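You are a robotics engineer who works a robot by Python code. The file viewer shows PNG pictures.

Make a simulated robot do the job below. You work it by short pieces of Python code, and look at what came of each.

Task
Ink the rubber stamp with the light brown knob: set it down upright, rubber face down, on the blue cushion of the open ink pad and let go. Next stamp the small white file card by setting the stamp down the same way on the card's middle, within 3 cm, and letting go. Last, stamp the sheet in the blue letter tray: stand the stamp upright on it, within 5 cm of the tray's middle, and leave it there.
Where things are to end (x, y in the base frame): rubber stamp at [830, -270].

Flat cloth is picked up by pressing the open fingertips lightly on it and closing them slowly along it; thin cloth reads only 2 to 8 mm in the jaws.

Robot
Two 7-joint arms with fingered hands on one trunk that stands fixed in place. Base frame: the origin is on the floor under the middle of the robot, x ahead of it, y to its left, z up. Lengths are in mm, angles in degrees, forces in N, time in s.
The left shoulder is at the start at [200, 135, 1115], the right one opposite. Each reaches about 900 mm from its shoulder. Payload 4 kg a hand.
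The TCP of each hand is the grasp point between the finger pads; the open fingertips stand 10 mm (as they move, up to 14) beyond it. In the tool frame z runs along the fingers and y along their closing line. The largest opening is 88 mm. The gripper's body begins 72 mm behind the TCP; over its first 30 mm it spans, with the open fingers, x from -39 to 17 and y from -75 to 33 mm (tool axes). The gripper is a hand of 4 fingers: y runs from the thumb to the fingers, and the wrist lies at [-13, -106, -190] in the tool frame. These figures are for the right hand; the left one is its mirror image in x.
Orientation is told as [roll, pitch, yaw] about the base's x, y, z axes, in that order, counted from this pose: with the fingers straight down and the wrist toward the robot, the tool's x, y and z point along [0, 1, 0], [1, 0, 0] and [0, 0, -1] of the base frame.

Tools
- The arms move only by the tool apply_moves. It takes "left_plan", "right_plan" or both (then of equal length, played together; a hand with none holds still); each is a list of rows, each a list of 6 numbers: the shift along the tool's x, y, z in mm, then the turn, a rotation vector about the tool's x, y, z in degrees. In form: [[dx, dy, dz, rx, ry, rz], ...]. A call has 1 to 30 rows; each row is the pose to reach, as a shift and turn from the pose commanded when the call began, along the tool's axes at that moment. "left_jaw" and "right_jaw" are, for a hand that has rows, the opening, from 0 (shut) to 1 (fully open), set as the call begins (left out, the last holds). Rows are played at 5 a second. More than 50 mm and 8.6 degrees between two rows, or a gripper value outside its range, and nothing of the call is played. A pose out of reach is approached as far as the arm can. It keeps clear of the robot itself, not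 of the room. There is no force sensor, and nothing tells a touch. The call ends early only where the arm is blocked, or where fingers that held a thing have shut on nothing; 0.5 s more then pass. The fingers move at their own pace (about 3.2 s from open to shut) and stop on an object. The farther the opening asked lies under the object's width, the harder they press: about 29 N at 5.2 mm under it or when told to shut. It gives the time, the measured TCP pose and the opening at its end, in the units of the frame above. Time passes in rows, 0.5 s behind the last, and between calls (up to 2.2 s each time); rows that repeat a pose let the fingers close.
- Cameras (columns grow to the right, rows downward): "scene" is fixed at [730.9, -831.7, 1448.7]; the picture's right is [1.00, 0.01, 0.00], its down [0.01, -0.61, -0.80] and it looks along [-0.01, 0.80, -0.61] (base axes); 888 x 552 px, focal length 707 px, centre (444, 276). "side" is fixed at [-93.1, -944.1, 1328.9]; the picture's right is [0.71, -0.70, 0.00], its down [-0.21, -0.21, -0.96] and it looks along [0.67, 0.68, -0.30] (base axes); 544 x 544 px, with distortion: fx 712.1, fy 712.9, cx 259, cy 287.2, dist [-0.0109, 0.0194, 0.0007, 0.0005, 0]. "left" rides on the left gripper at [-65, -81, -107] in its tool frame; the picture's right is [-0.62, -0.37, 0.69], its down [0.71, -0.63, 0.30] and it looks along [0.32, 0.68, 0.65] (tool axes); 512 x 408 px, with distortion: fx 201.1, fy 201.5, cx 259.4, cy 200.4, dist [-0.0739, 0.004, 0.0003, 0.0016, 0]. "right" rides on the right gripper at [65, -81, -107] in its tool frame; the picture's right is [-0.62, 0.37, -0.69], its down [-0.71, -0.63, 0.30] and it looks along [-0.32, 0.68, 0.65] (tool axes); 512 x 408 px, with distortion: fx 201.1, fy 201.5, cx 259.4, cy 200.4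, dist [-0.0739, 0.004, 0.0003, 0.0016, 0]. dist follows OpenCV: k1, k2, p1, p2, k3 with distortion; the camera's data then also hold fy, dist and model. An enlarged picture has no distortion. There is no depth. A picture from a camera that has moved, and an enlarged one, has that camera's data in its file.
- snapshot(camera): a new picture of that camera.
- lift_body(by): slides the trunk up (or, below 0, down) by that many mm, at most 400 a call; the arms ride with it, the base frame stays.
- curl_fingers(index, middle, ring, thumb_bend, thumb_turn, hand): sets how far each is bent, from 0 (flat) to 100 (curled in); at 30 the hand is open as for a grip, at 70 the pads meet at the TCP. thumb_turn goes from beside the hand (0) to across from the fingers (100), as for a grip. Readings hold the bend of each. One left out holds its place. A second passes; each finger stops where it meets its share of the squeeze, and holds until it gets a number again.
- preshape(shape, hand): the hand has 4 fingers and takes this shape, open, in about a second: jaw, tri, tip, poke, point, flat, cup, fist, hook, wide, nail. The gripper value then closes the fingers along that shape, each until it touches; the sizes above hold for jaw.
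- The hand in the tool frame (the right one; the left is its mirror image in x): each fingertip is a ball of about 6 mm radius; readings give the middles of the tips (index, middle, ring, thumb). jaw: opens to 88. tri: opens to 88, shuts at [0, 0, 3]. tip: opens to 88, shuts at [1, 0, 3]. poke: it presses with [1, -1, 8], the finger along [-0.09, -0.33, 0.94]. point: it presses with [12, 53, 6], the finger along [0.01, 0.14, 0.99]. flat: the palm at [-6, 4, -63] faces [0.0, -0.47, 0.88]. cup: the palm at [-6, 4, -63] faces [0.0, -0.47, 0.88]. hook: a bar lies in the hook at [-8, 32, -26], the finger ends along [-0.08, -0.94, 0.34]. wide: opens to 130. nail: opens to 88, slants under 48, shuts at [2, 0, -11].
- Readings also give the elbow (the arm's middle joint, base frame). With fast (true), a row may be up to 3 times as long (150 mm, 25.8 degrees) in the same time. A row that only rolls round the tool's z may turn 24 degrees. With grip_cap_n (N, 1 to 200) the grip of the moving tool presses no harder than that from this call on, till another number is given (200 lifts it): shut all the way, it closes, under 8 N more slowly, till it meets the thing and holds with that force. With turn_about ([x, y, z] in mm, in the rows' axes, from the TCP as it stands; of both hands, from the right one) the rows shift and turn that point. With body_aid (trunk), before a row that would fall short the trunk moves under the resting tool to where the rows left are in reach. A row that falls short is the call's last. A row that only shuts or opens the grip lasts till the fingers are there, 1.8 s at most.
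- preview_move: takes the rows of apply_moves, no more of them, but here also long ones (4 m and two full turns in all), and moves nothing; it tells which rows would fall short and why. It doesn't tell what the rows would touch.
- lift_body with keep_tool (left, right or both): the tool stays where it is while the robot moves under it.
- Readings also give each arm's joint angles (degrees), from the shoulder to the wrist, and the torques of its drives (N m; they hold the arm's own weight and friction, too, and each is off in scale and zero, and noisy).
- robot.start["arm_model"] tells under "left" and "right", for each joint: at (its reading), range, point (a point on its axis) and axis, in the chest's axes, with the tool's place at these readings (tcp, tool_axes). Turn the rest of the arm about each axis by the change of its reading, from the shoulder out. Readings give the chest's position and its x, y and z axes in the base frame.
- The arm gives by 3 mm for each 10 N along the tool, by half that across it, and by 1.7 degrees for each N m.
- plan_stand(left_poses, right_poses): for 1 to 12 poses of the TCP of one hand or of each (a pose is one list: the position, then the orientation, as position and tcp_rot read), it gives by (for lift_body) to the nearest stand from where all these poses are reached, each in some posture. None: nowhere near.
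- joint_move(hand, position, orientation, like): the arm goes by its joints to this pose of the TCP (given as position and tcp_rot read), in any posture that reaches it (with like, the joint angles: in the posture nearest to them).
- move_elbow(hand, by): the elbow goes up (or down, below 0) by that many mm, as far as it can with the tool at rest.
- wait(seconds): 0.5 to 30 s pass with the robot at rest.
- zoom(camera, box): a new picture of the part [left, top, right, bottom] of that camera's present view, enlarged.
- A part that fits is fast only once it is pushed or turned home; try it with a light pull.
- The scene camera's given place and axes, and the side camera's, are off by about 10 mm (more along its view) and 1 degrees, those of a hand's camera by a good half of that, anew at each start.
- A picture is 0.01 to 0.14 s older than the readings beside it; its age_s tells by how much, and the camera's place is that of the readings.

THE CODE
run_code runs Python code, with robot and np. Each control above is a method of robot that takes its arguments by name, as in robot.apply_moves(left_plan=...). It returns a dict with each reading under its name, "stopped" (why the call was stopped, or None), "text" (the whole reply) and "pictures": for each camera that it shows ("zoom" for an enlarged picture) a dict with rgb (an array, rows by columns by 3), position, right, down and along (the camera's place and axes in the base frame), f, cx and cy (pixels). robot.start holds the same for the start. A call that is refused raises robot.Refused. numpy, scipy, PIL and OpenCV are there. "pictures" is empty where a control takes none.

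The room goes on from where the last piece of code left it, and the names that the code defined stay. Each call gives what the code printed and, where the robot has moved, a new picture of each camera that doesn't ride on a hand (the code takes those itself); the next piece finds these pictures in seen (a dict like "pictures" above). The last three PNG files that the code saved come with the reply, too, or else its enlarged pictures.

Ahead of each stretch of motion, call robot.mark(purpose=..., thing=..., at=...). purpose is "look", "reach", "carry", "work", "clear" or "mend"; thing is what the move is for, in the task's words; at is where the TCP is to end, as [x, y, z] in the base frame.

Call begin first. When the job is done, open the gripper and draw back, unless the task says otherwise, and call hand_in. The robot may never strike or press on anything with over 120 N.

Request:
begin()

```text
The code runs in /workdir/runs/start0.
clock: 0.0
left_position: [530.3, 177.4, 1069.6]
left_tcp_rot: [0.1, 0.1, 0.0]
left_finger_gap: 87.5
left_shape: jaw
left_bend: [30.0, 30.0, 30.0, 30.0, 97.0]
left_fingertips: [[-4.3, 49.1, 2.2], [9.0, 50.3, 3.1], [23.4, 49.4, -0.1], [-0.7, -49.9, 1.2]]
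left_joint angles: [-23.7, -8.6, -34.8, 146.1, 27.8, 5.3, -39.2]
left_joint torques: [-0.56, -3.32, 0.33, -4.91, 0.09, -0.42, -0.02]
left_elbow: [186.9, 165.6, 1475.2]
right_position: [482.7, -321.8, 1042.1]
right_tcp_rot: [0.0, 0.1, -0.1]
right_finger_gap: 87.6
right_shape: jaw
right_bend: [30.0, 30.0, 30.0, 30.0, 97.0]
right_fingertips: [[5.7, 48.8, 2.5], [-8.3, 49.7, 2.6], [-23.5, 49.3, 0.3], [0.5, -49.9, 0.6]]
right_joint angles: [25.4, 2.5, -23.5, 142.6, 74.3, 29.0, -114.1]
right_joint torques: [0.4, -6.65, -0.32, -5.77, 0.13, 0.25, -0.01]
right_elbow: [237.3, -170.8, 1474.6]
trunk travel left (down, up): [-570.0, 200.0]
chest position: [200.6, -0.7, 1113.1]
chest axes: [[1.0, -0.0002, -0.001], [0.0002, 1.0, 0.0001], [0.001, -0.0001, 1.0]]
at 0 s; pictures: scene, side
```

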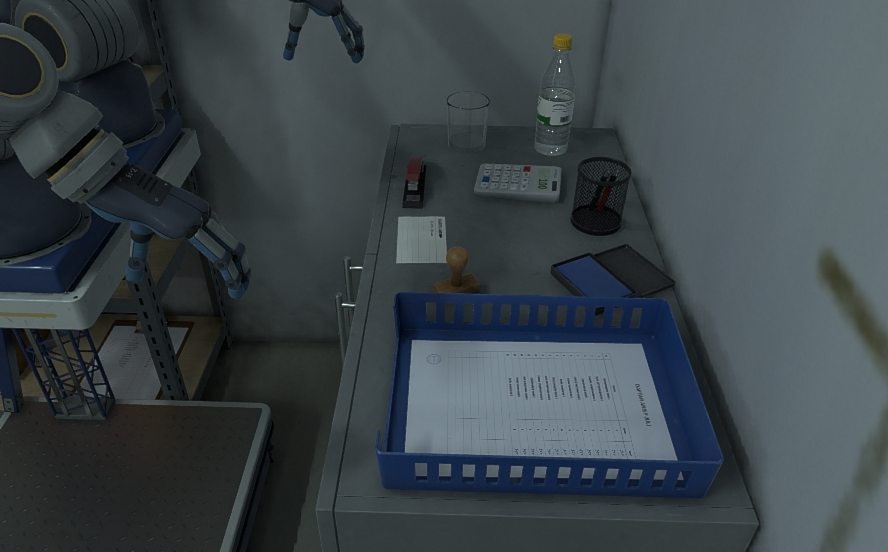

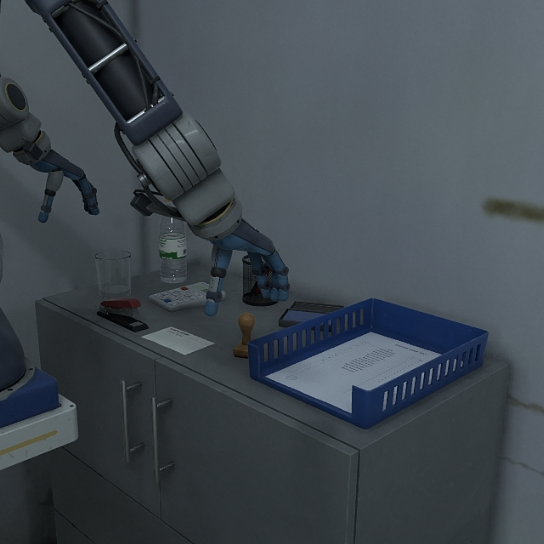

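```python
import pickle
from PIL import Image
print(robot.start.keys())
for k,v in robot.start['pictures'].items():
    print(k,{a:(b if a!='rgb' else b.shape) for a,b in v.items()})
print(robot.start['arm_model'])
z1=robot.zoom(camera='scene',box=[380,195,530,315])
z2=robot.zoom(camera='scene',box=[535,220,695,330])
z3=robot.zoom(camera='side',box=[195,285,305,385])
for z in (z1,z2,z3):
    print(z['text'])
    print({a:(b if a!='rgb' else b.shape) for a,b in z['pictures']['zoom'].items()})
```

```text
dict_keys(['stopped', 'text', 'clock', 'left_position', 'left_tcp_rot', 'left_finger_gap', 'left_shape', 'left_bend', 'left_fingertips', 'left_joint angles', 'left_joint torques', 'left_elbow', 'right_position', 'right_tcp_rot', 'right_finger_gap', 'right_shape', 'right_bend', 'right_fingertips', 'right_joint angles', 'right_joint torques', 'right_elbow', 'trunk travel left (down, up)', 'chest position', 'chest axes', 'pictures', 'arm_model'])
scene {'position': array([ 730.9, -831.7, 1448.7]), 'right': array([0.9999, 0.0147, 0.    ]), 'down': array([ 0.0089, -0.6065, -0.795 ]), 'along': array([-0.0117,  0.795 , -0.6065]), 'f': 707.1, 'cx': 444.0, 'cy': 276.0, 'age_s': 0.048, 'rgb': (552, 888, 3)}
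right {'position': array([ 400.5, -255.3, 1150.9]), 'right': array([ 0.3696, -0.6201,  0.692 ]), 'down': array([-0.631 , -0.7142, -0.3028]), 'along': array([ 0.6821, -0.3248, -0.6552]), 'f': 201.1, 'cx': 259.4, 'cy': 200.4, 'fy': 201.5, 'dist': array([-0.0739,  0.004 ,  0.0003,  0.0016,  0.    ]), 'model': 'radial', 'age_s': 0.034, 'rgb': (408, 512, 3)}
left {'position': array([ 449. ,  110.2, 1176.4]), 'right': array([-0.3696, -0.6186, -0.6933]), 'down': array([-0.6292,  0.7156, -0.3031]), 'along': array([ 0.6837,  0.3243, -0.6538]), 'f': 201.1, 'cx': 259.4, 'cy': 200.4, 'fy': 201.5, 'dist': array([-0.0739,  0.004 ,  0.0003,  0.0016,  0.    ]), 'model': 'radial', 'age_s': 0.05, 'rgb': (408, 512, 3)}
side {'position': array([ -93.1, -944.1, 1328.9]), 'right': array([ 0.7142, -0.7   ,  0.    ]), 'down': array([-0.2072, -0.2114, -0.9552]), 'along': array([ 0.6686,  0.6822, -0.296 ]), 'f': 712.1, 'cx': 259.0, 'cy': 287.2, 'fy': 712.9, 'dist': array([-0.0109,  0.0194,  0.0007,  0.0005,  0.    ]), 'model': 'radial', 'age_s': 0.034, 'rgb': (544, 544, 3)}
{'left': {'at': [-23.75, -8.62, -34.78, 146.12, 27.81, 5.32, -39.24], 'range': [[-124.0, 124.0], [-84.0, 118.0], [-147.0, 147.0], [2.0, 147.0], [-164.0, 164.0], [-115.0, 115.0], [-172.0, 172.0]], 'point': [[-1.0, 135.1, -149.5], [-1.2, 135.1, 0.5], [-16.1, 141.6, 107.4], [-15.0, 164.1, 361.3], [79.3, 177.3, 308.7], [222.1, 190.1, 145.4], [264.3, 190.1, 89.5]], 'axis': [[-0.001, 0.0001, 1.0], [0.4027, 0.9153, 0.0003], [0.1382, -0.0605, -0.9886], [-0.1854, 0.9789, -0.0858], [-0.6572, -0.0586, 0.7515], [-0.5048, 0.7746, -0.3811], [-0.6024, 0.0001, 0.7982]], 'slides': [False, False, False, False, False, False, False], 'tcp': [328.1, 177.5, -44.3], 'tool_axes': [[0.0001, 1.0, 0.0], [1.0, -0.0001, 0.0008], [0.0008, 0.0, -1.0]]}, 'right':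 {'at': [25.44, 2.51, -23.54, 142.6, 74.27, 28.99, -114.15], 'range': [[-124.0, 124.0], [-84.0, 118.0], [-147.0, 147.0], [2.0, 147.0], [-164.0, 164.0], [-115.0, 115.0], [-172.0, 172.0]], 'point': [[-1.0, -134.9, -149.5], [-1.2, -134.9, 0.5], [3.0, -136.9, 108.5], [37.0, -169.6, 359.1], [94.7, -237.5, 296.8], [174.6, -333.8, 119.1], [216.7, -333.9, 63.2]], 'axis': [[0.001, -0.0001, -1.0], [0.4295, 0.9031, 0.0004], [0.0385, -0.0187, 0.9991], [0.7541, 0.6565, -0.0167], [0.3676, -0.4432, -0.8176], [0.7282, -0.4096, 0.5495], [0.6019, -0.0012, -0.7986]], 'slides': [False, False, False, False, False, False, False], 'tcp': [280.5, -321.4, -70.7], 'tool_axes': [[0.0012, 1.0, -0.0006], [1.0, -0.0012, 0.0001], [0.0001, -0.0006, -1.0]]}}
4.60 times; it has an f, cx and cy of its own
{'position': array([ 730.9, -831.7, 1448.7]), 'right': array([0.9999, 0.0147, 0.    ]), 'down': array([ 0.0089, -0.6065, -0.795 ]), 'along': array([-0.0117,  0.795 , -0.6065]), 'f': 3252.5, 'cx': 393.4, 'cy': 372.6, 'age_s': 0.048, 'rgb': (552, 888, 3)}
5.02 times; it has an f, cx and cy of its own
{'position': array([ 730.9, -831.7, 1448.7]), 'right': array([0.9999, 0.0147, 0.    ]), 'down': array([ 0.0089, -0.6065, -0.795 ]), 'along': array([-0.0117,  0.795 , -0.6065]), 'f': 3548.2, 'cx': -414.1, 'cy': 281.0, 'age_s': 0.048, 'rgb': (552, 888, 3)}
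4.94 times; it has an f, cx and cy of its own
{'position': array([ -93.1, -944.1, 1328.9]), 'right': array([ 0.7142, -0.7   ,  0.    ]), 'down': array([-0.2072, -0.2114, -0.9552]), 'along': array([ 0.6686,  0.6822, -0.296 ]), 'f': 3520.1, 'cx': 316.5, 'cy': 35.8, 'age_s': 0.034, 'rgb': (544, 544, 3)}
at 0 s; pictures: 002_zoom.png, 003_zoom.png, 004_zoom.png
```

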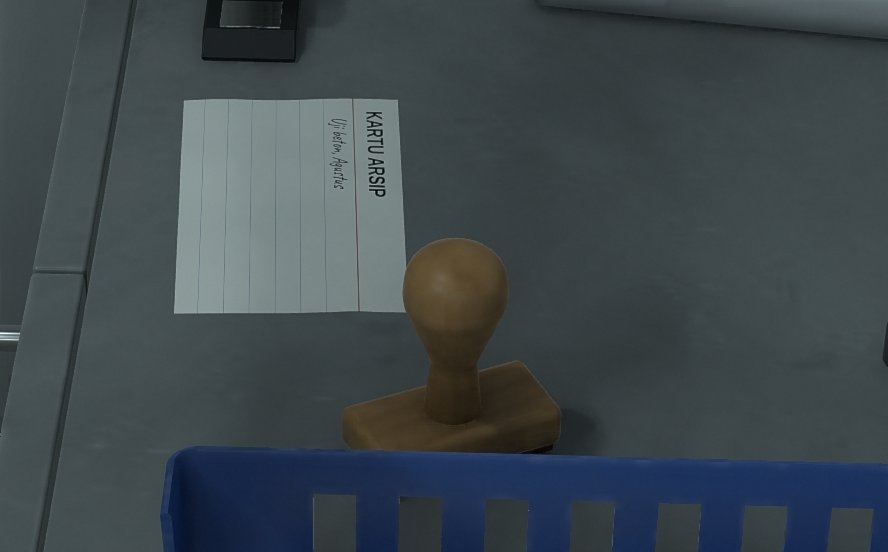

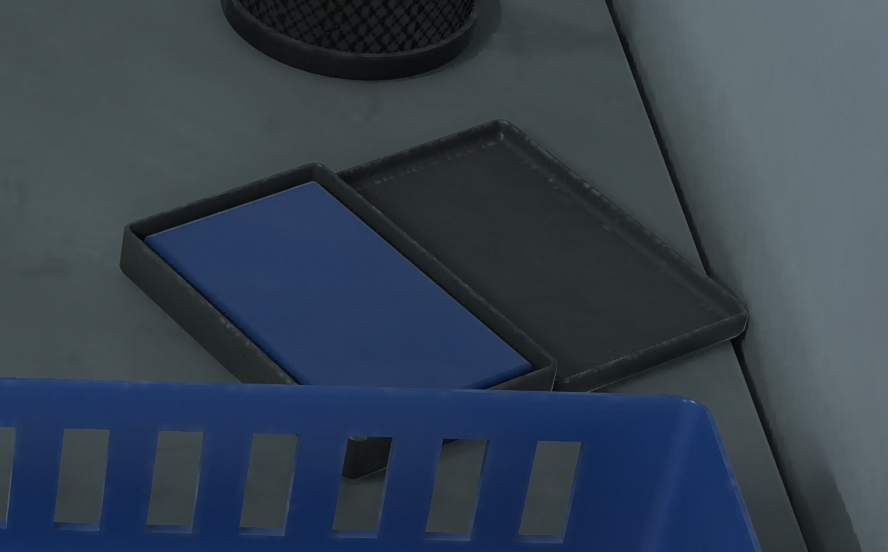

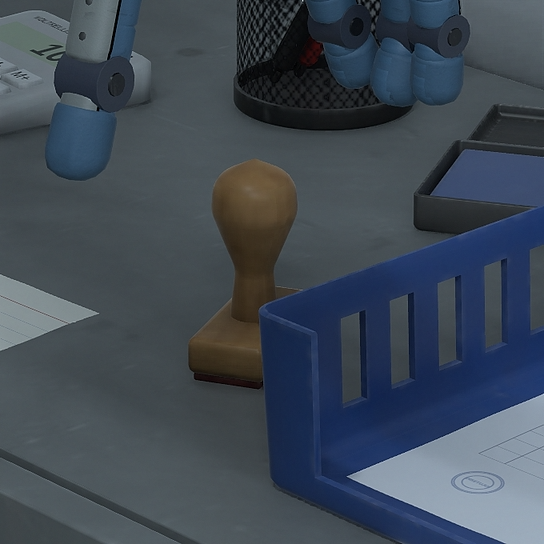

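```python
S=robot.start['pictures']
for c in ('left','right'):
    Image.fromarray(S[c]['rgb']).resize((1024,816),Image.LANCZOS).save(f'{c}0.png')
z4=robot.zoom(camera='side',box=[90,270,240,380])
Image.fromarray(z4['pictures']['zoom']['rgb']).save('z4.png')
```

```text
at 0 s; pictures: left0.png, right0.png, z4.png
```

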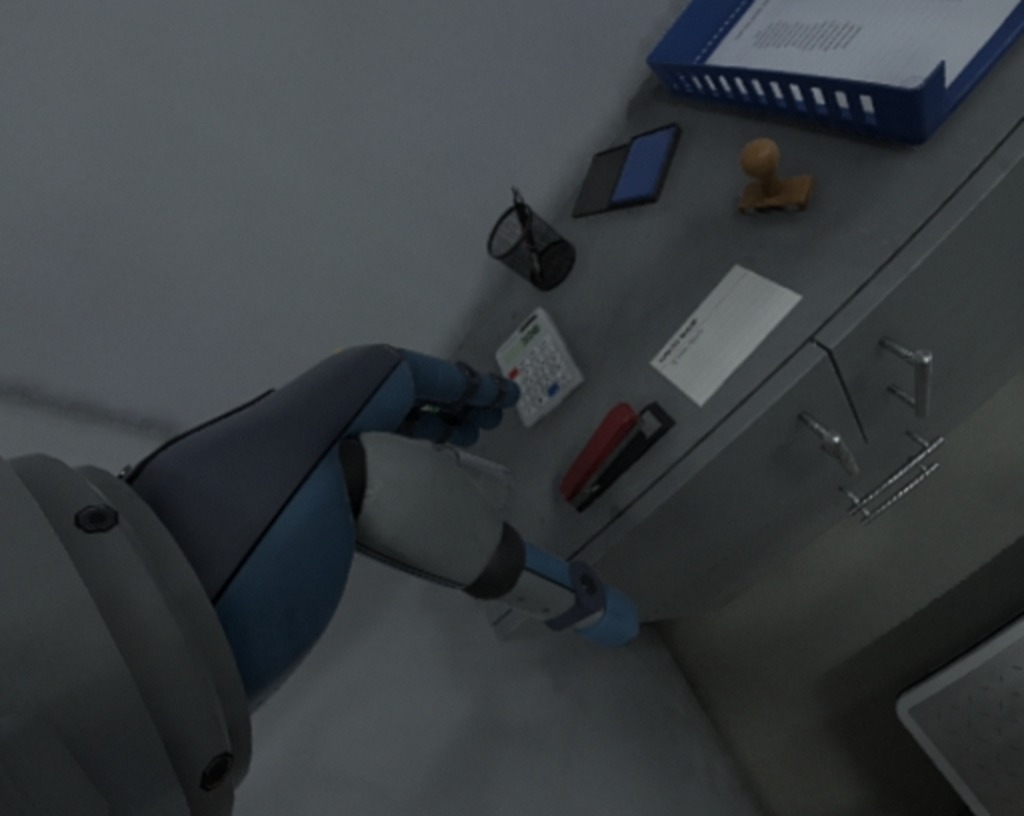

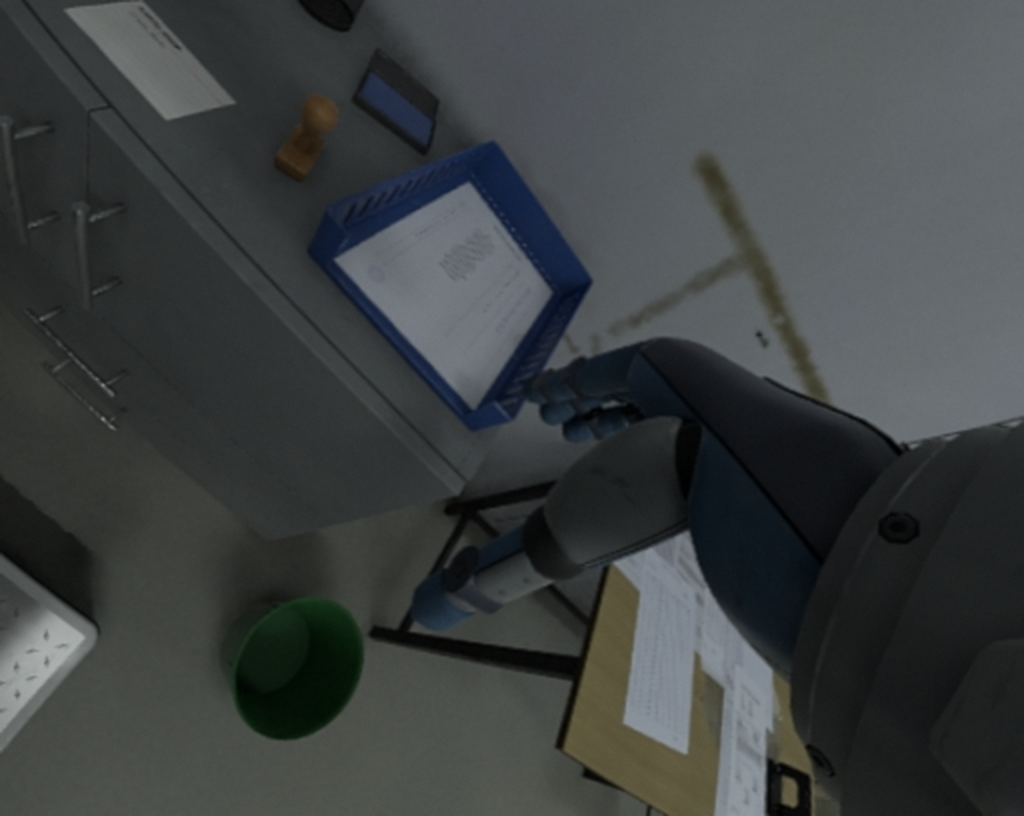

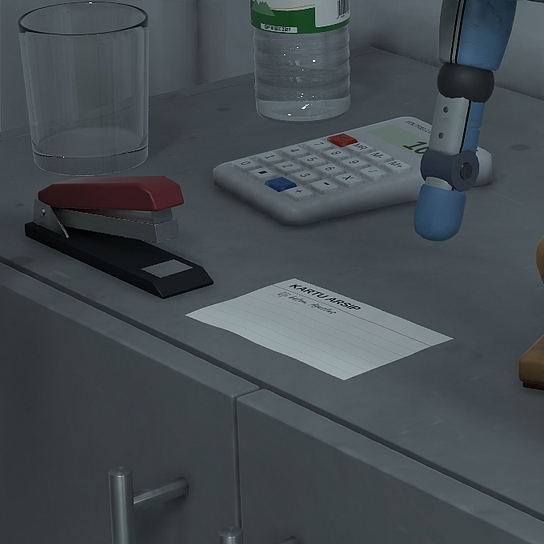

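```python
def Z(cam,box,name=None,gain=1.6):
    z=robot.zoom(camera=cam,box=box)['pictures']['zoom']
    if name:
        im=np.clip(z['rgb'].astype(float)*gain,0,255).astype(np.uint8)
        Image.fromarray(im).save(name+'.png')
    return z
def show(z,name,gain=1.6,scale=2):
    im=np.clip(z['rgb'].astype(float)*gain,0,255).astype(np.uint8)
    I=Image.fromarray(im)
    I=I.resize((int(I.width*scale),int(I.height*scale)),Image.LANCZOS); I.save(name+'.png')
zl1=Z('left',[345,55,425,119]); show(zl1,'zl1')
zr1=Z('right',[115,35,195,99]); show(zr1,'zr1')
zl2=Z('left',[275,50,355,114]); show(zl2,'zl2')
for z in (zl1,zr1,zl2): print({a:(b if a!='rgb' else b.shape) for a,b in z.items()})
```

```text
{'position': array([ 449. ,  110.2, 1176.4]), 'right': array([-0.3696, -0.6186, -0.6933]), 'down': array([-0.6292,  0.7156, -0.3031]), 'along': array([ 0.6837,  0.3243, -0.6538]), 'f': 1062.7, 'cx': -459.4, 'cy': 850.0, 'age_s': 0.05, 'rgb': (410, 512, 3)}
{'position': array([ 400.5, -255.3, 1150.9]), 'right': array([ 0.3696, -0.6201,  0.692 ]), 'down': array([-0.631 , -0.7142, -0.3028]), 'along': array([ 0.6821, -0.3248, -0.6552]), 'f': 1027.8, 'cx': 838.9, 'cy': 942.1, 'age_s': 0.034, 'rgb': (410, 512, 3)}
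{'position': array([ 449. ,  110.2, 1176.4]), 'right': array([-0.3696, -0.6186, -0.6933]), 'down': array([-0.6292,  0.7156, -0.3031]), 'along': array([ 0.6837,  0.3243, -0.6538]), 'f': 1136.7, 'cx': -75.6, 'cy': 904.0, 'age_s': 0.05, 'rgb': (410, 512, 3)}
at 0 s; pictures: zl1.png, zr1.png, zl2.png
```

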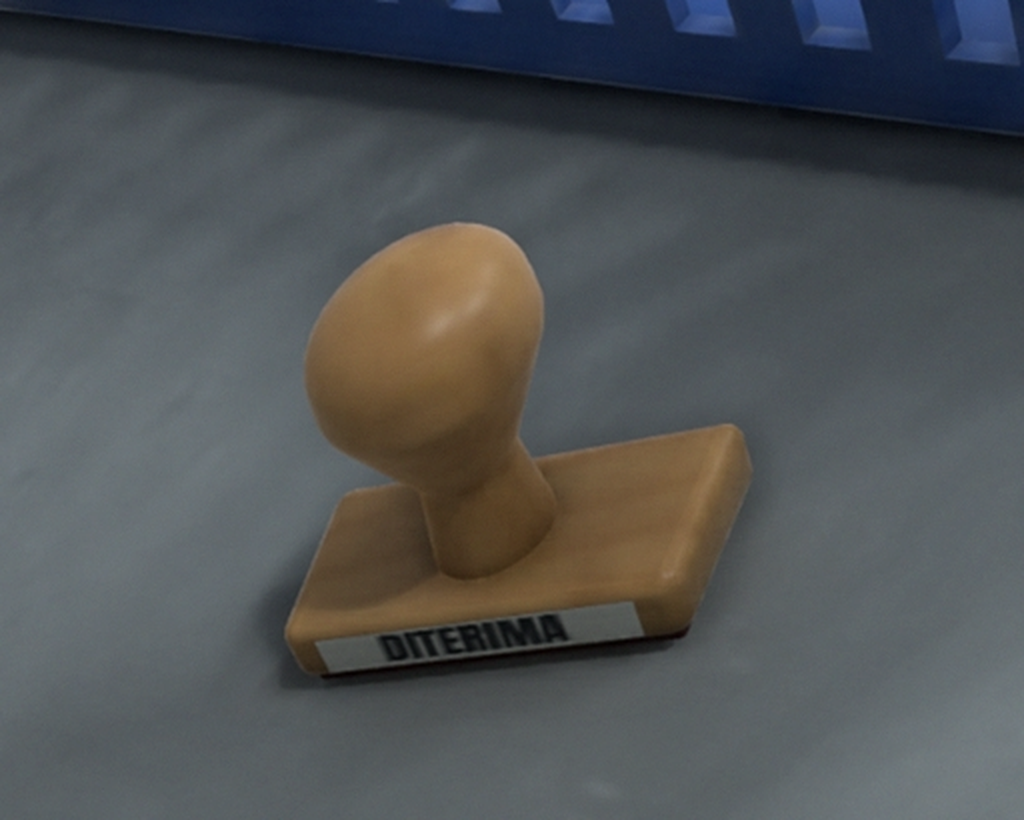

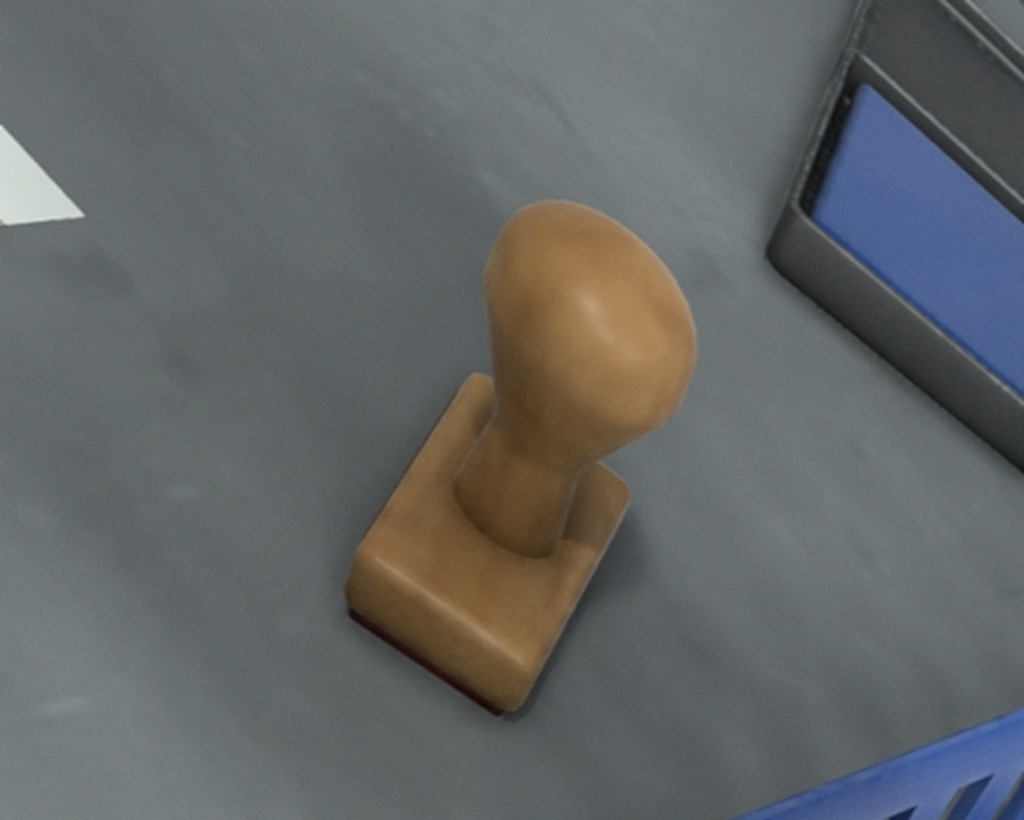

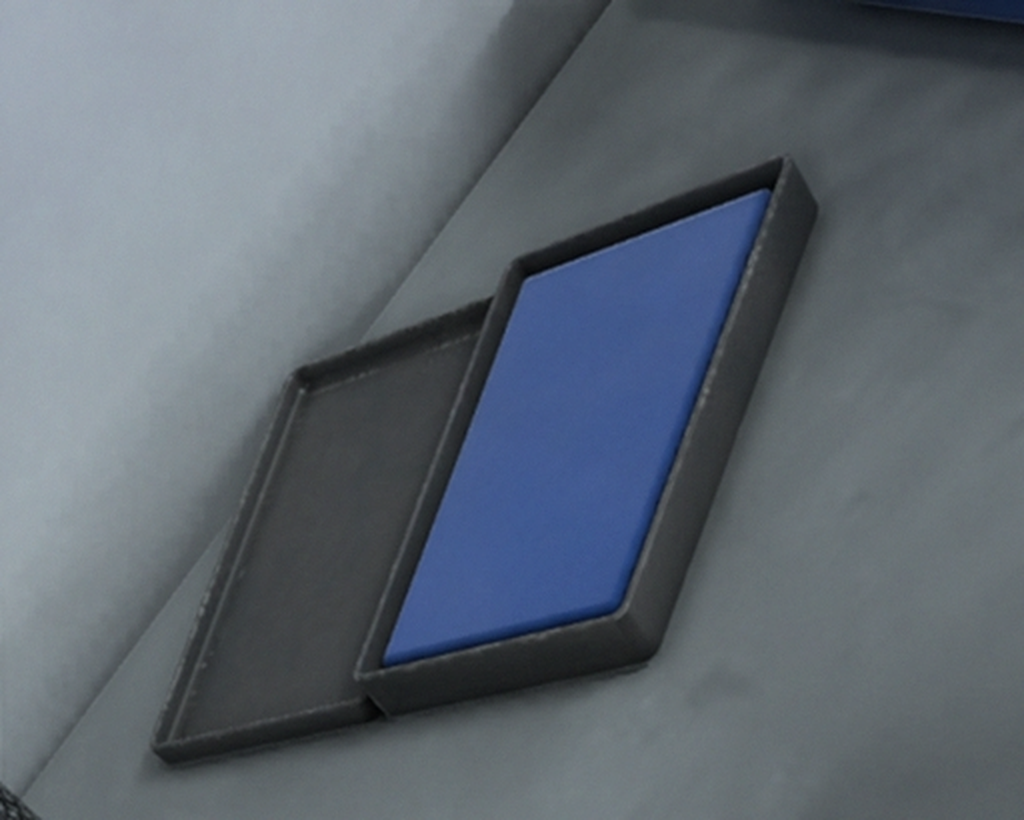

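```python
zl3=Z('left',[315,125,415,205]); show(zl3,'zl3')
zr2=Z('right',[25,0,125,80]); show(zr2,'zr2')
zr3=Z('right',[160,18,240,82]); show(zr3,'zr3')
```

```text
at 0 s; pictures: zl3.png, zr2.png, zr3.png
```

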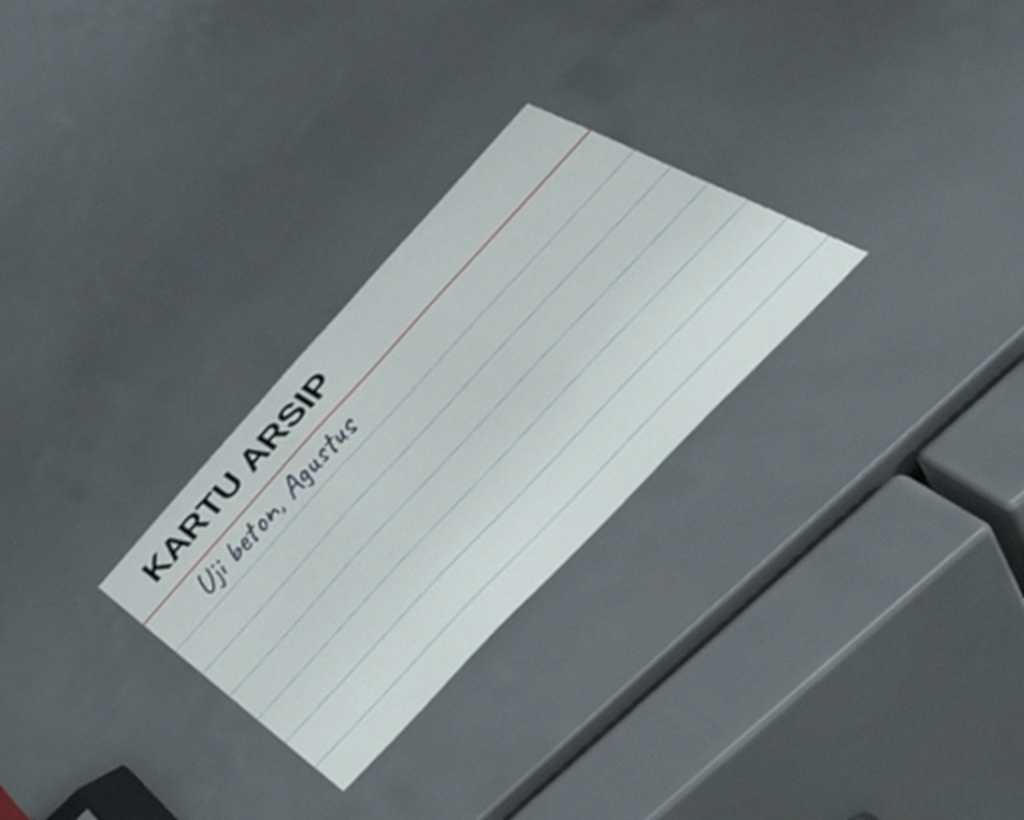

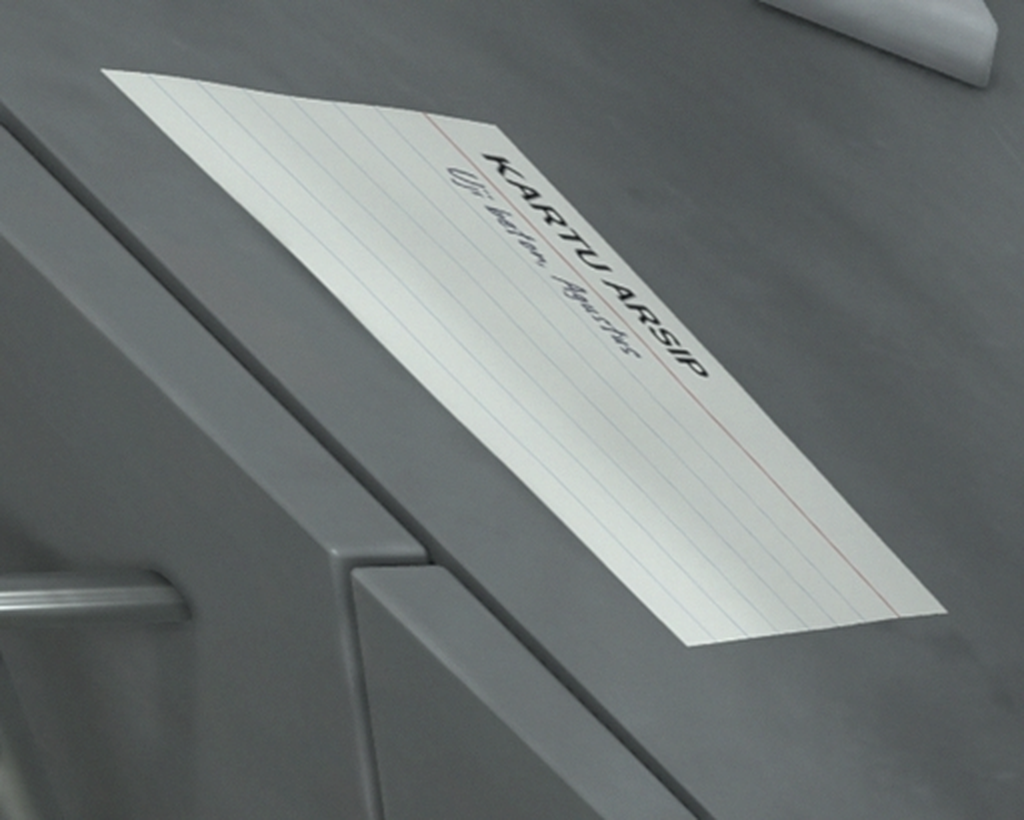

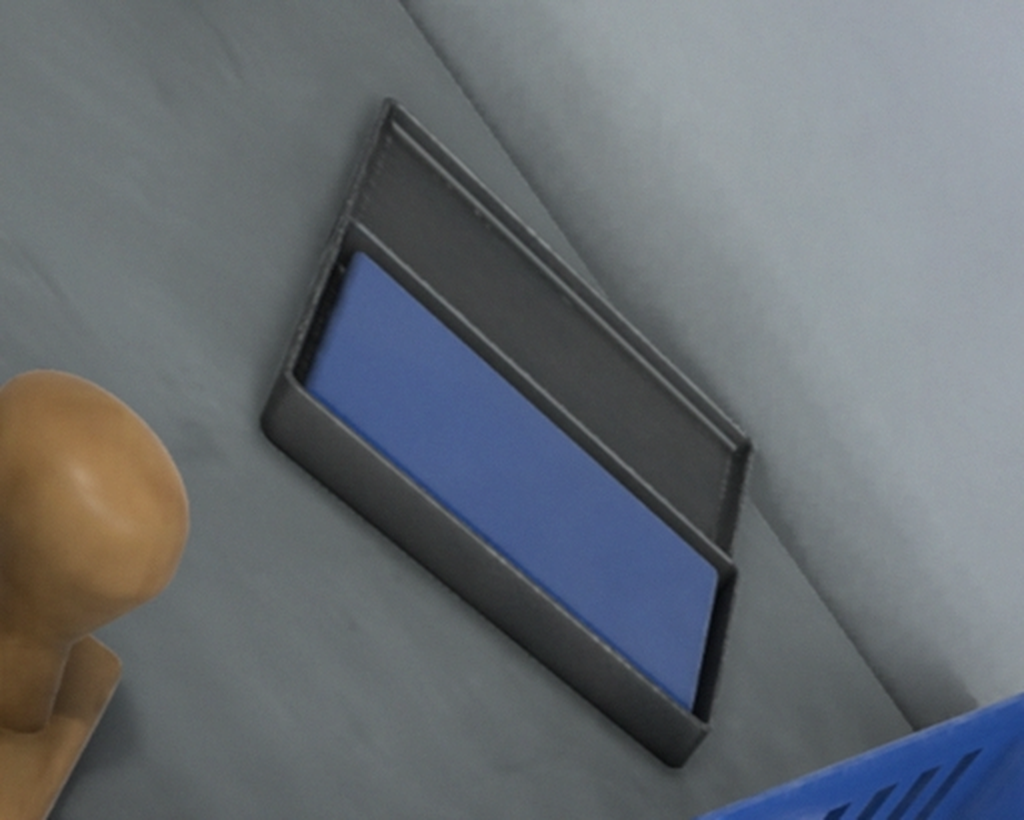

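```python
zr4=Z('right',[140,65,330,220]); show(zr4,'zr4')
zs4=Z('scene',[360,280,740,510]); show(zs4,'zs4',scale=1.5)
zd4=Z('side',[240,240,500,440]); show(zd4,'zd4')
```

```text
at 0 s; pictures: zr4.png, zs4.png, zd4.png
```

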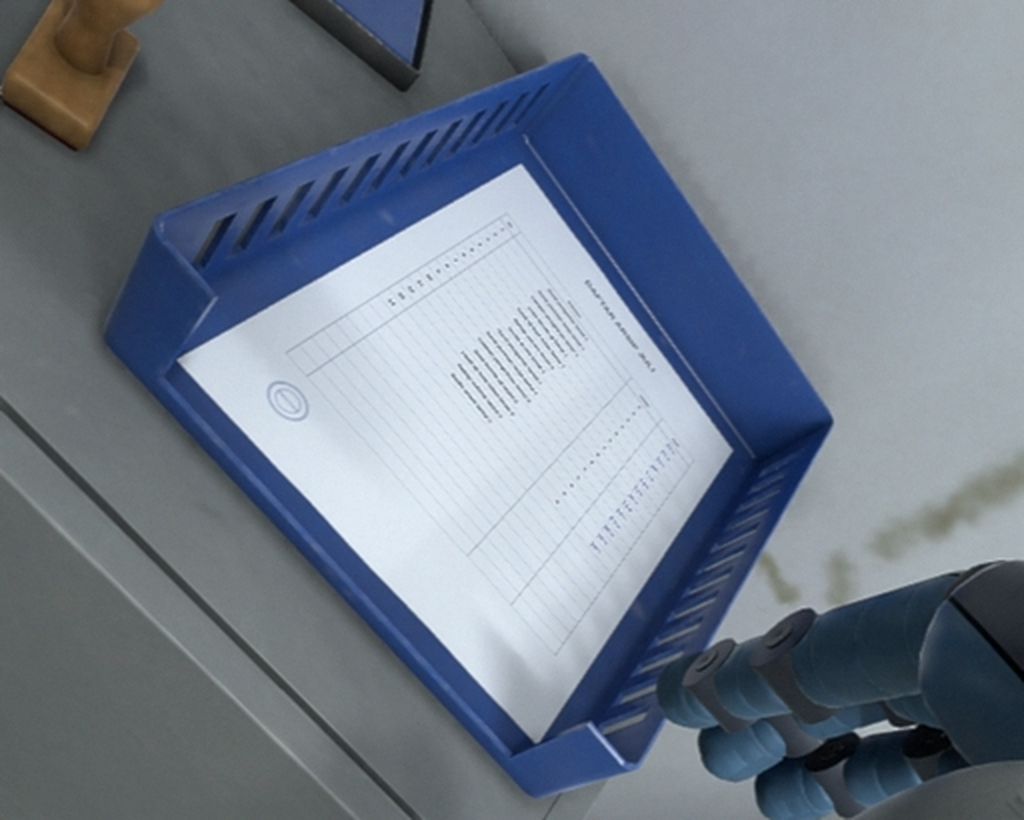

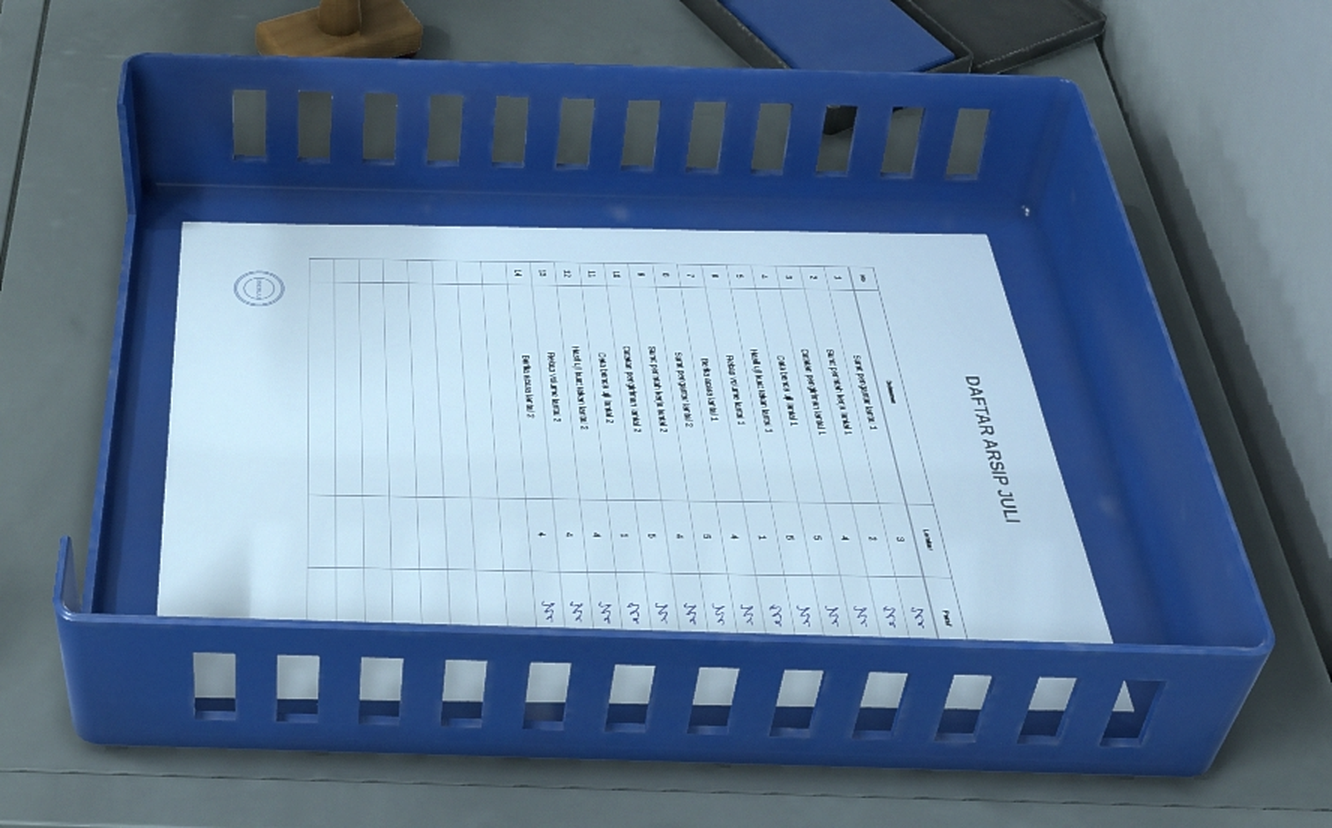

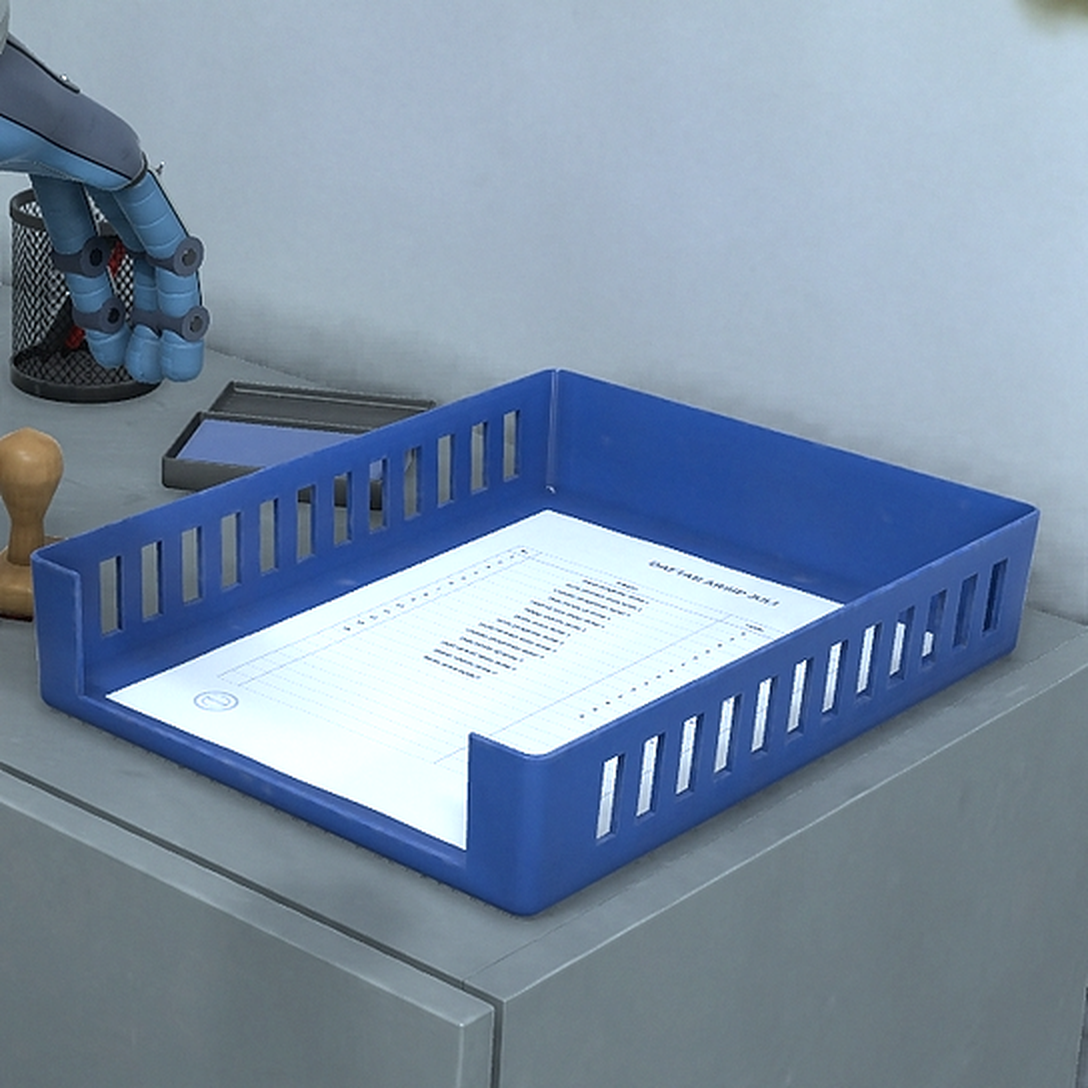

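```python
zs5=Z('scene',[110,205,270,305]); show(zs5,'zs5',scale=1.5,gain=2)
zs6=Z('scene',[260,0,390,80]); show(zs6,'zs6',scale=1.5,gain=2)
zd5=Z('side',[195,230,305,330]); show(zd5,'zd5',gain=2)
```

```text
at 0 s; pictures: zs5.png, zs6.png, zd5.png
```

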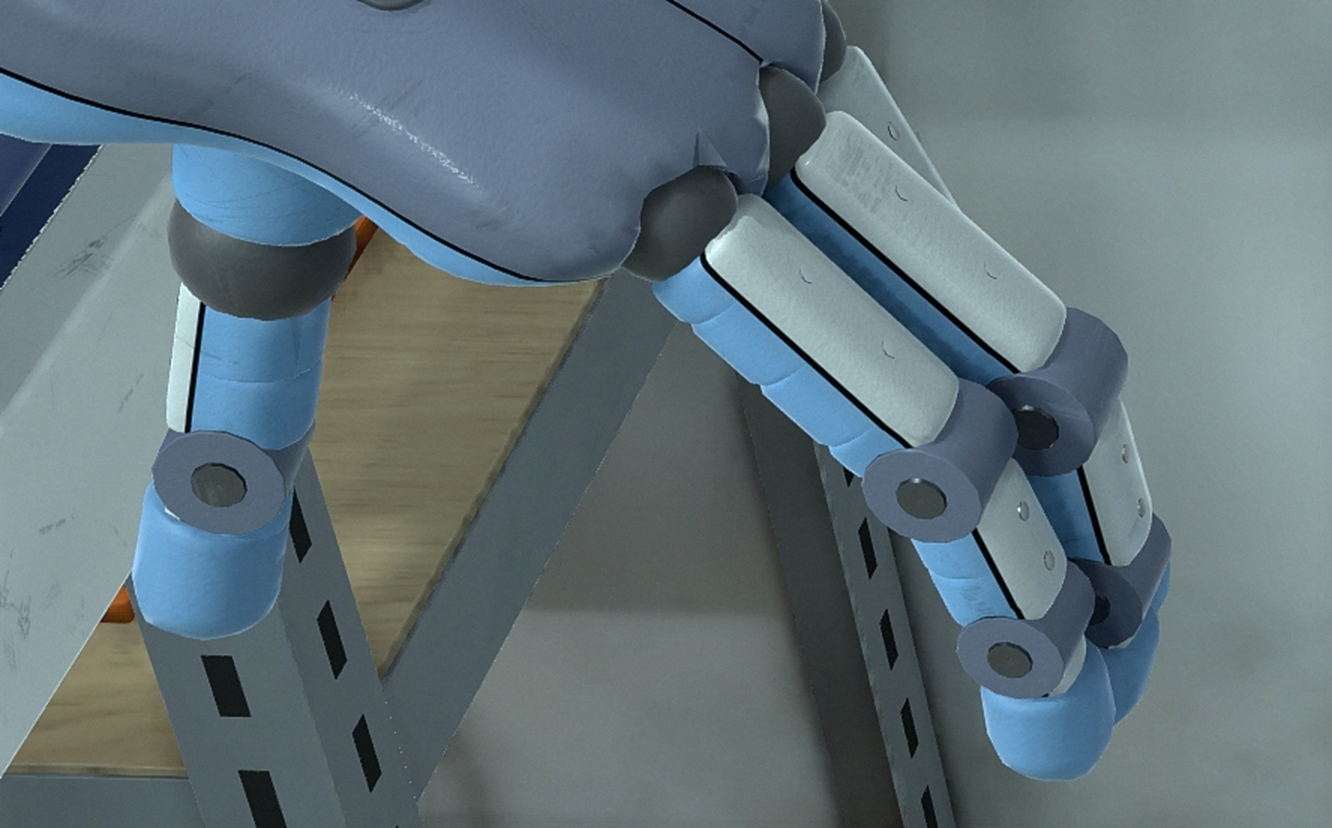

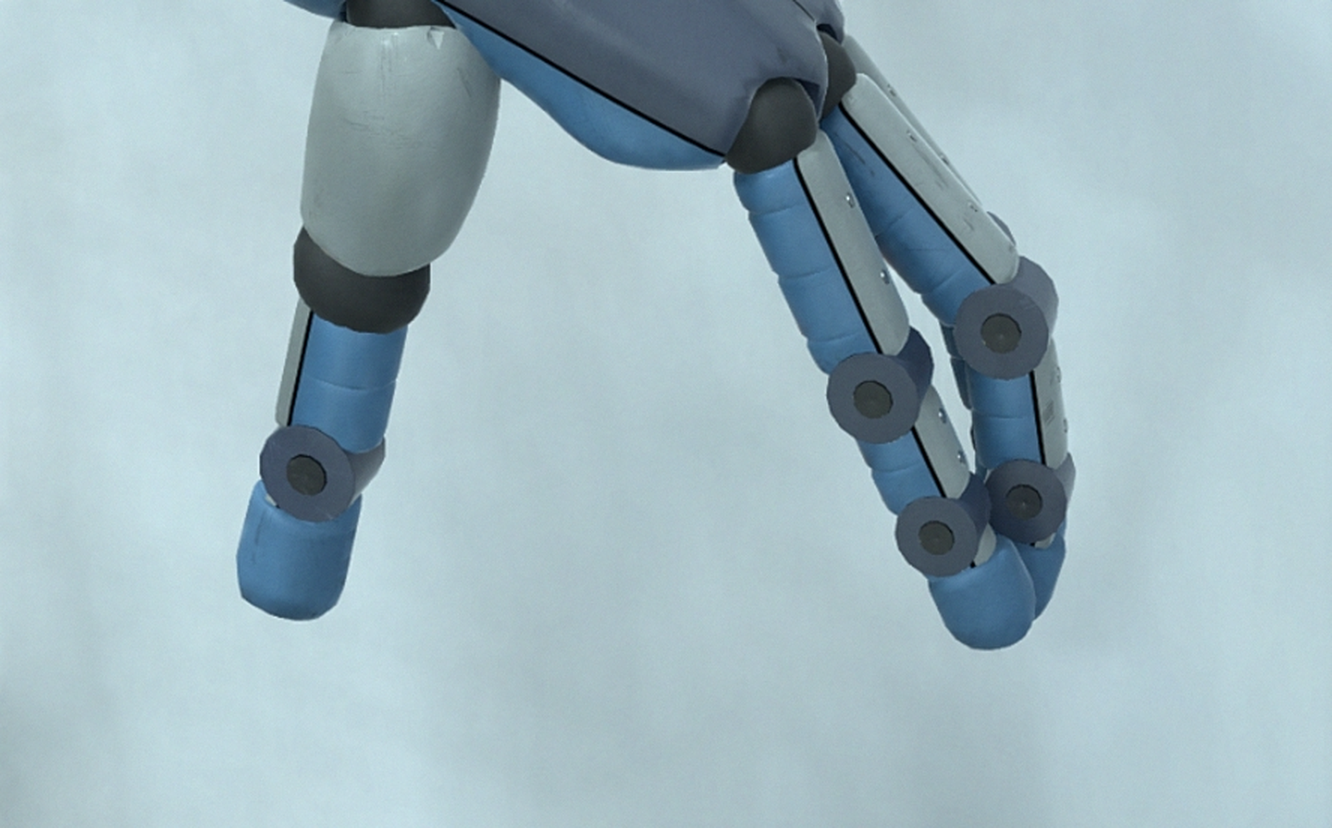

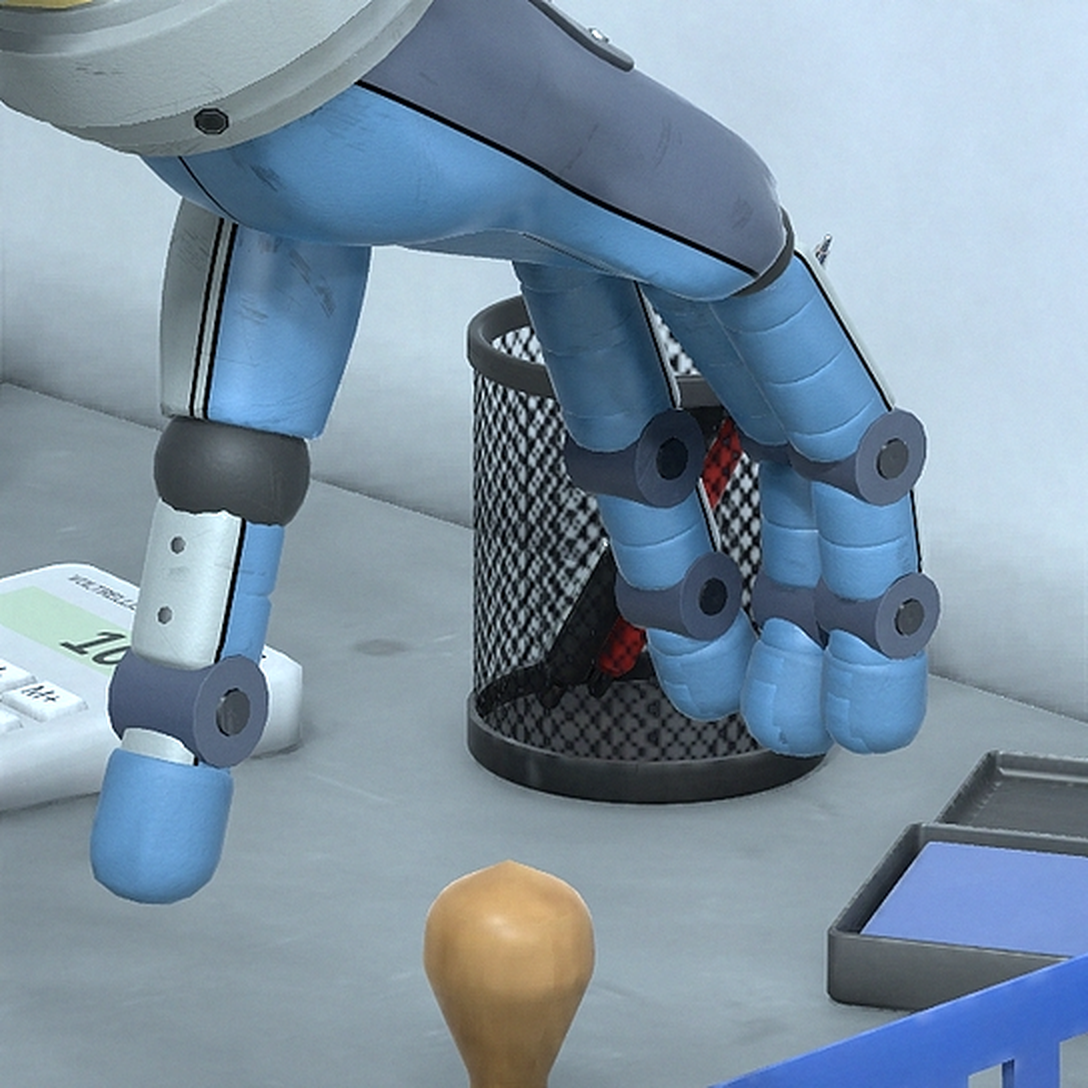

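```python
zd6=Z('side',[15,140,115,240]); show(zd6,'zd6',gain=2)
zr5=Z('right',[190,170,340,330]); show(zr5,'zr5',gain=2)
zl5=Z('left',[190,170,340,330]); show(zl5,'zl5',gain=2)
```

```text
at 0 s; pictures: zd6.png, zr5.png, zl5.png
```

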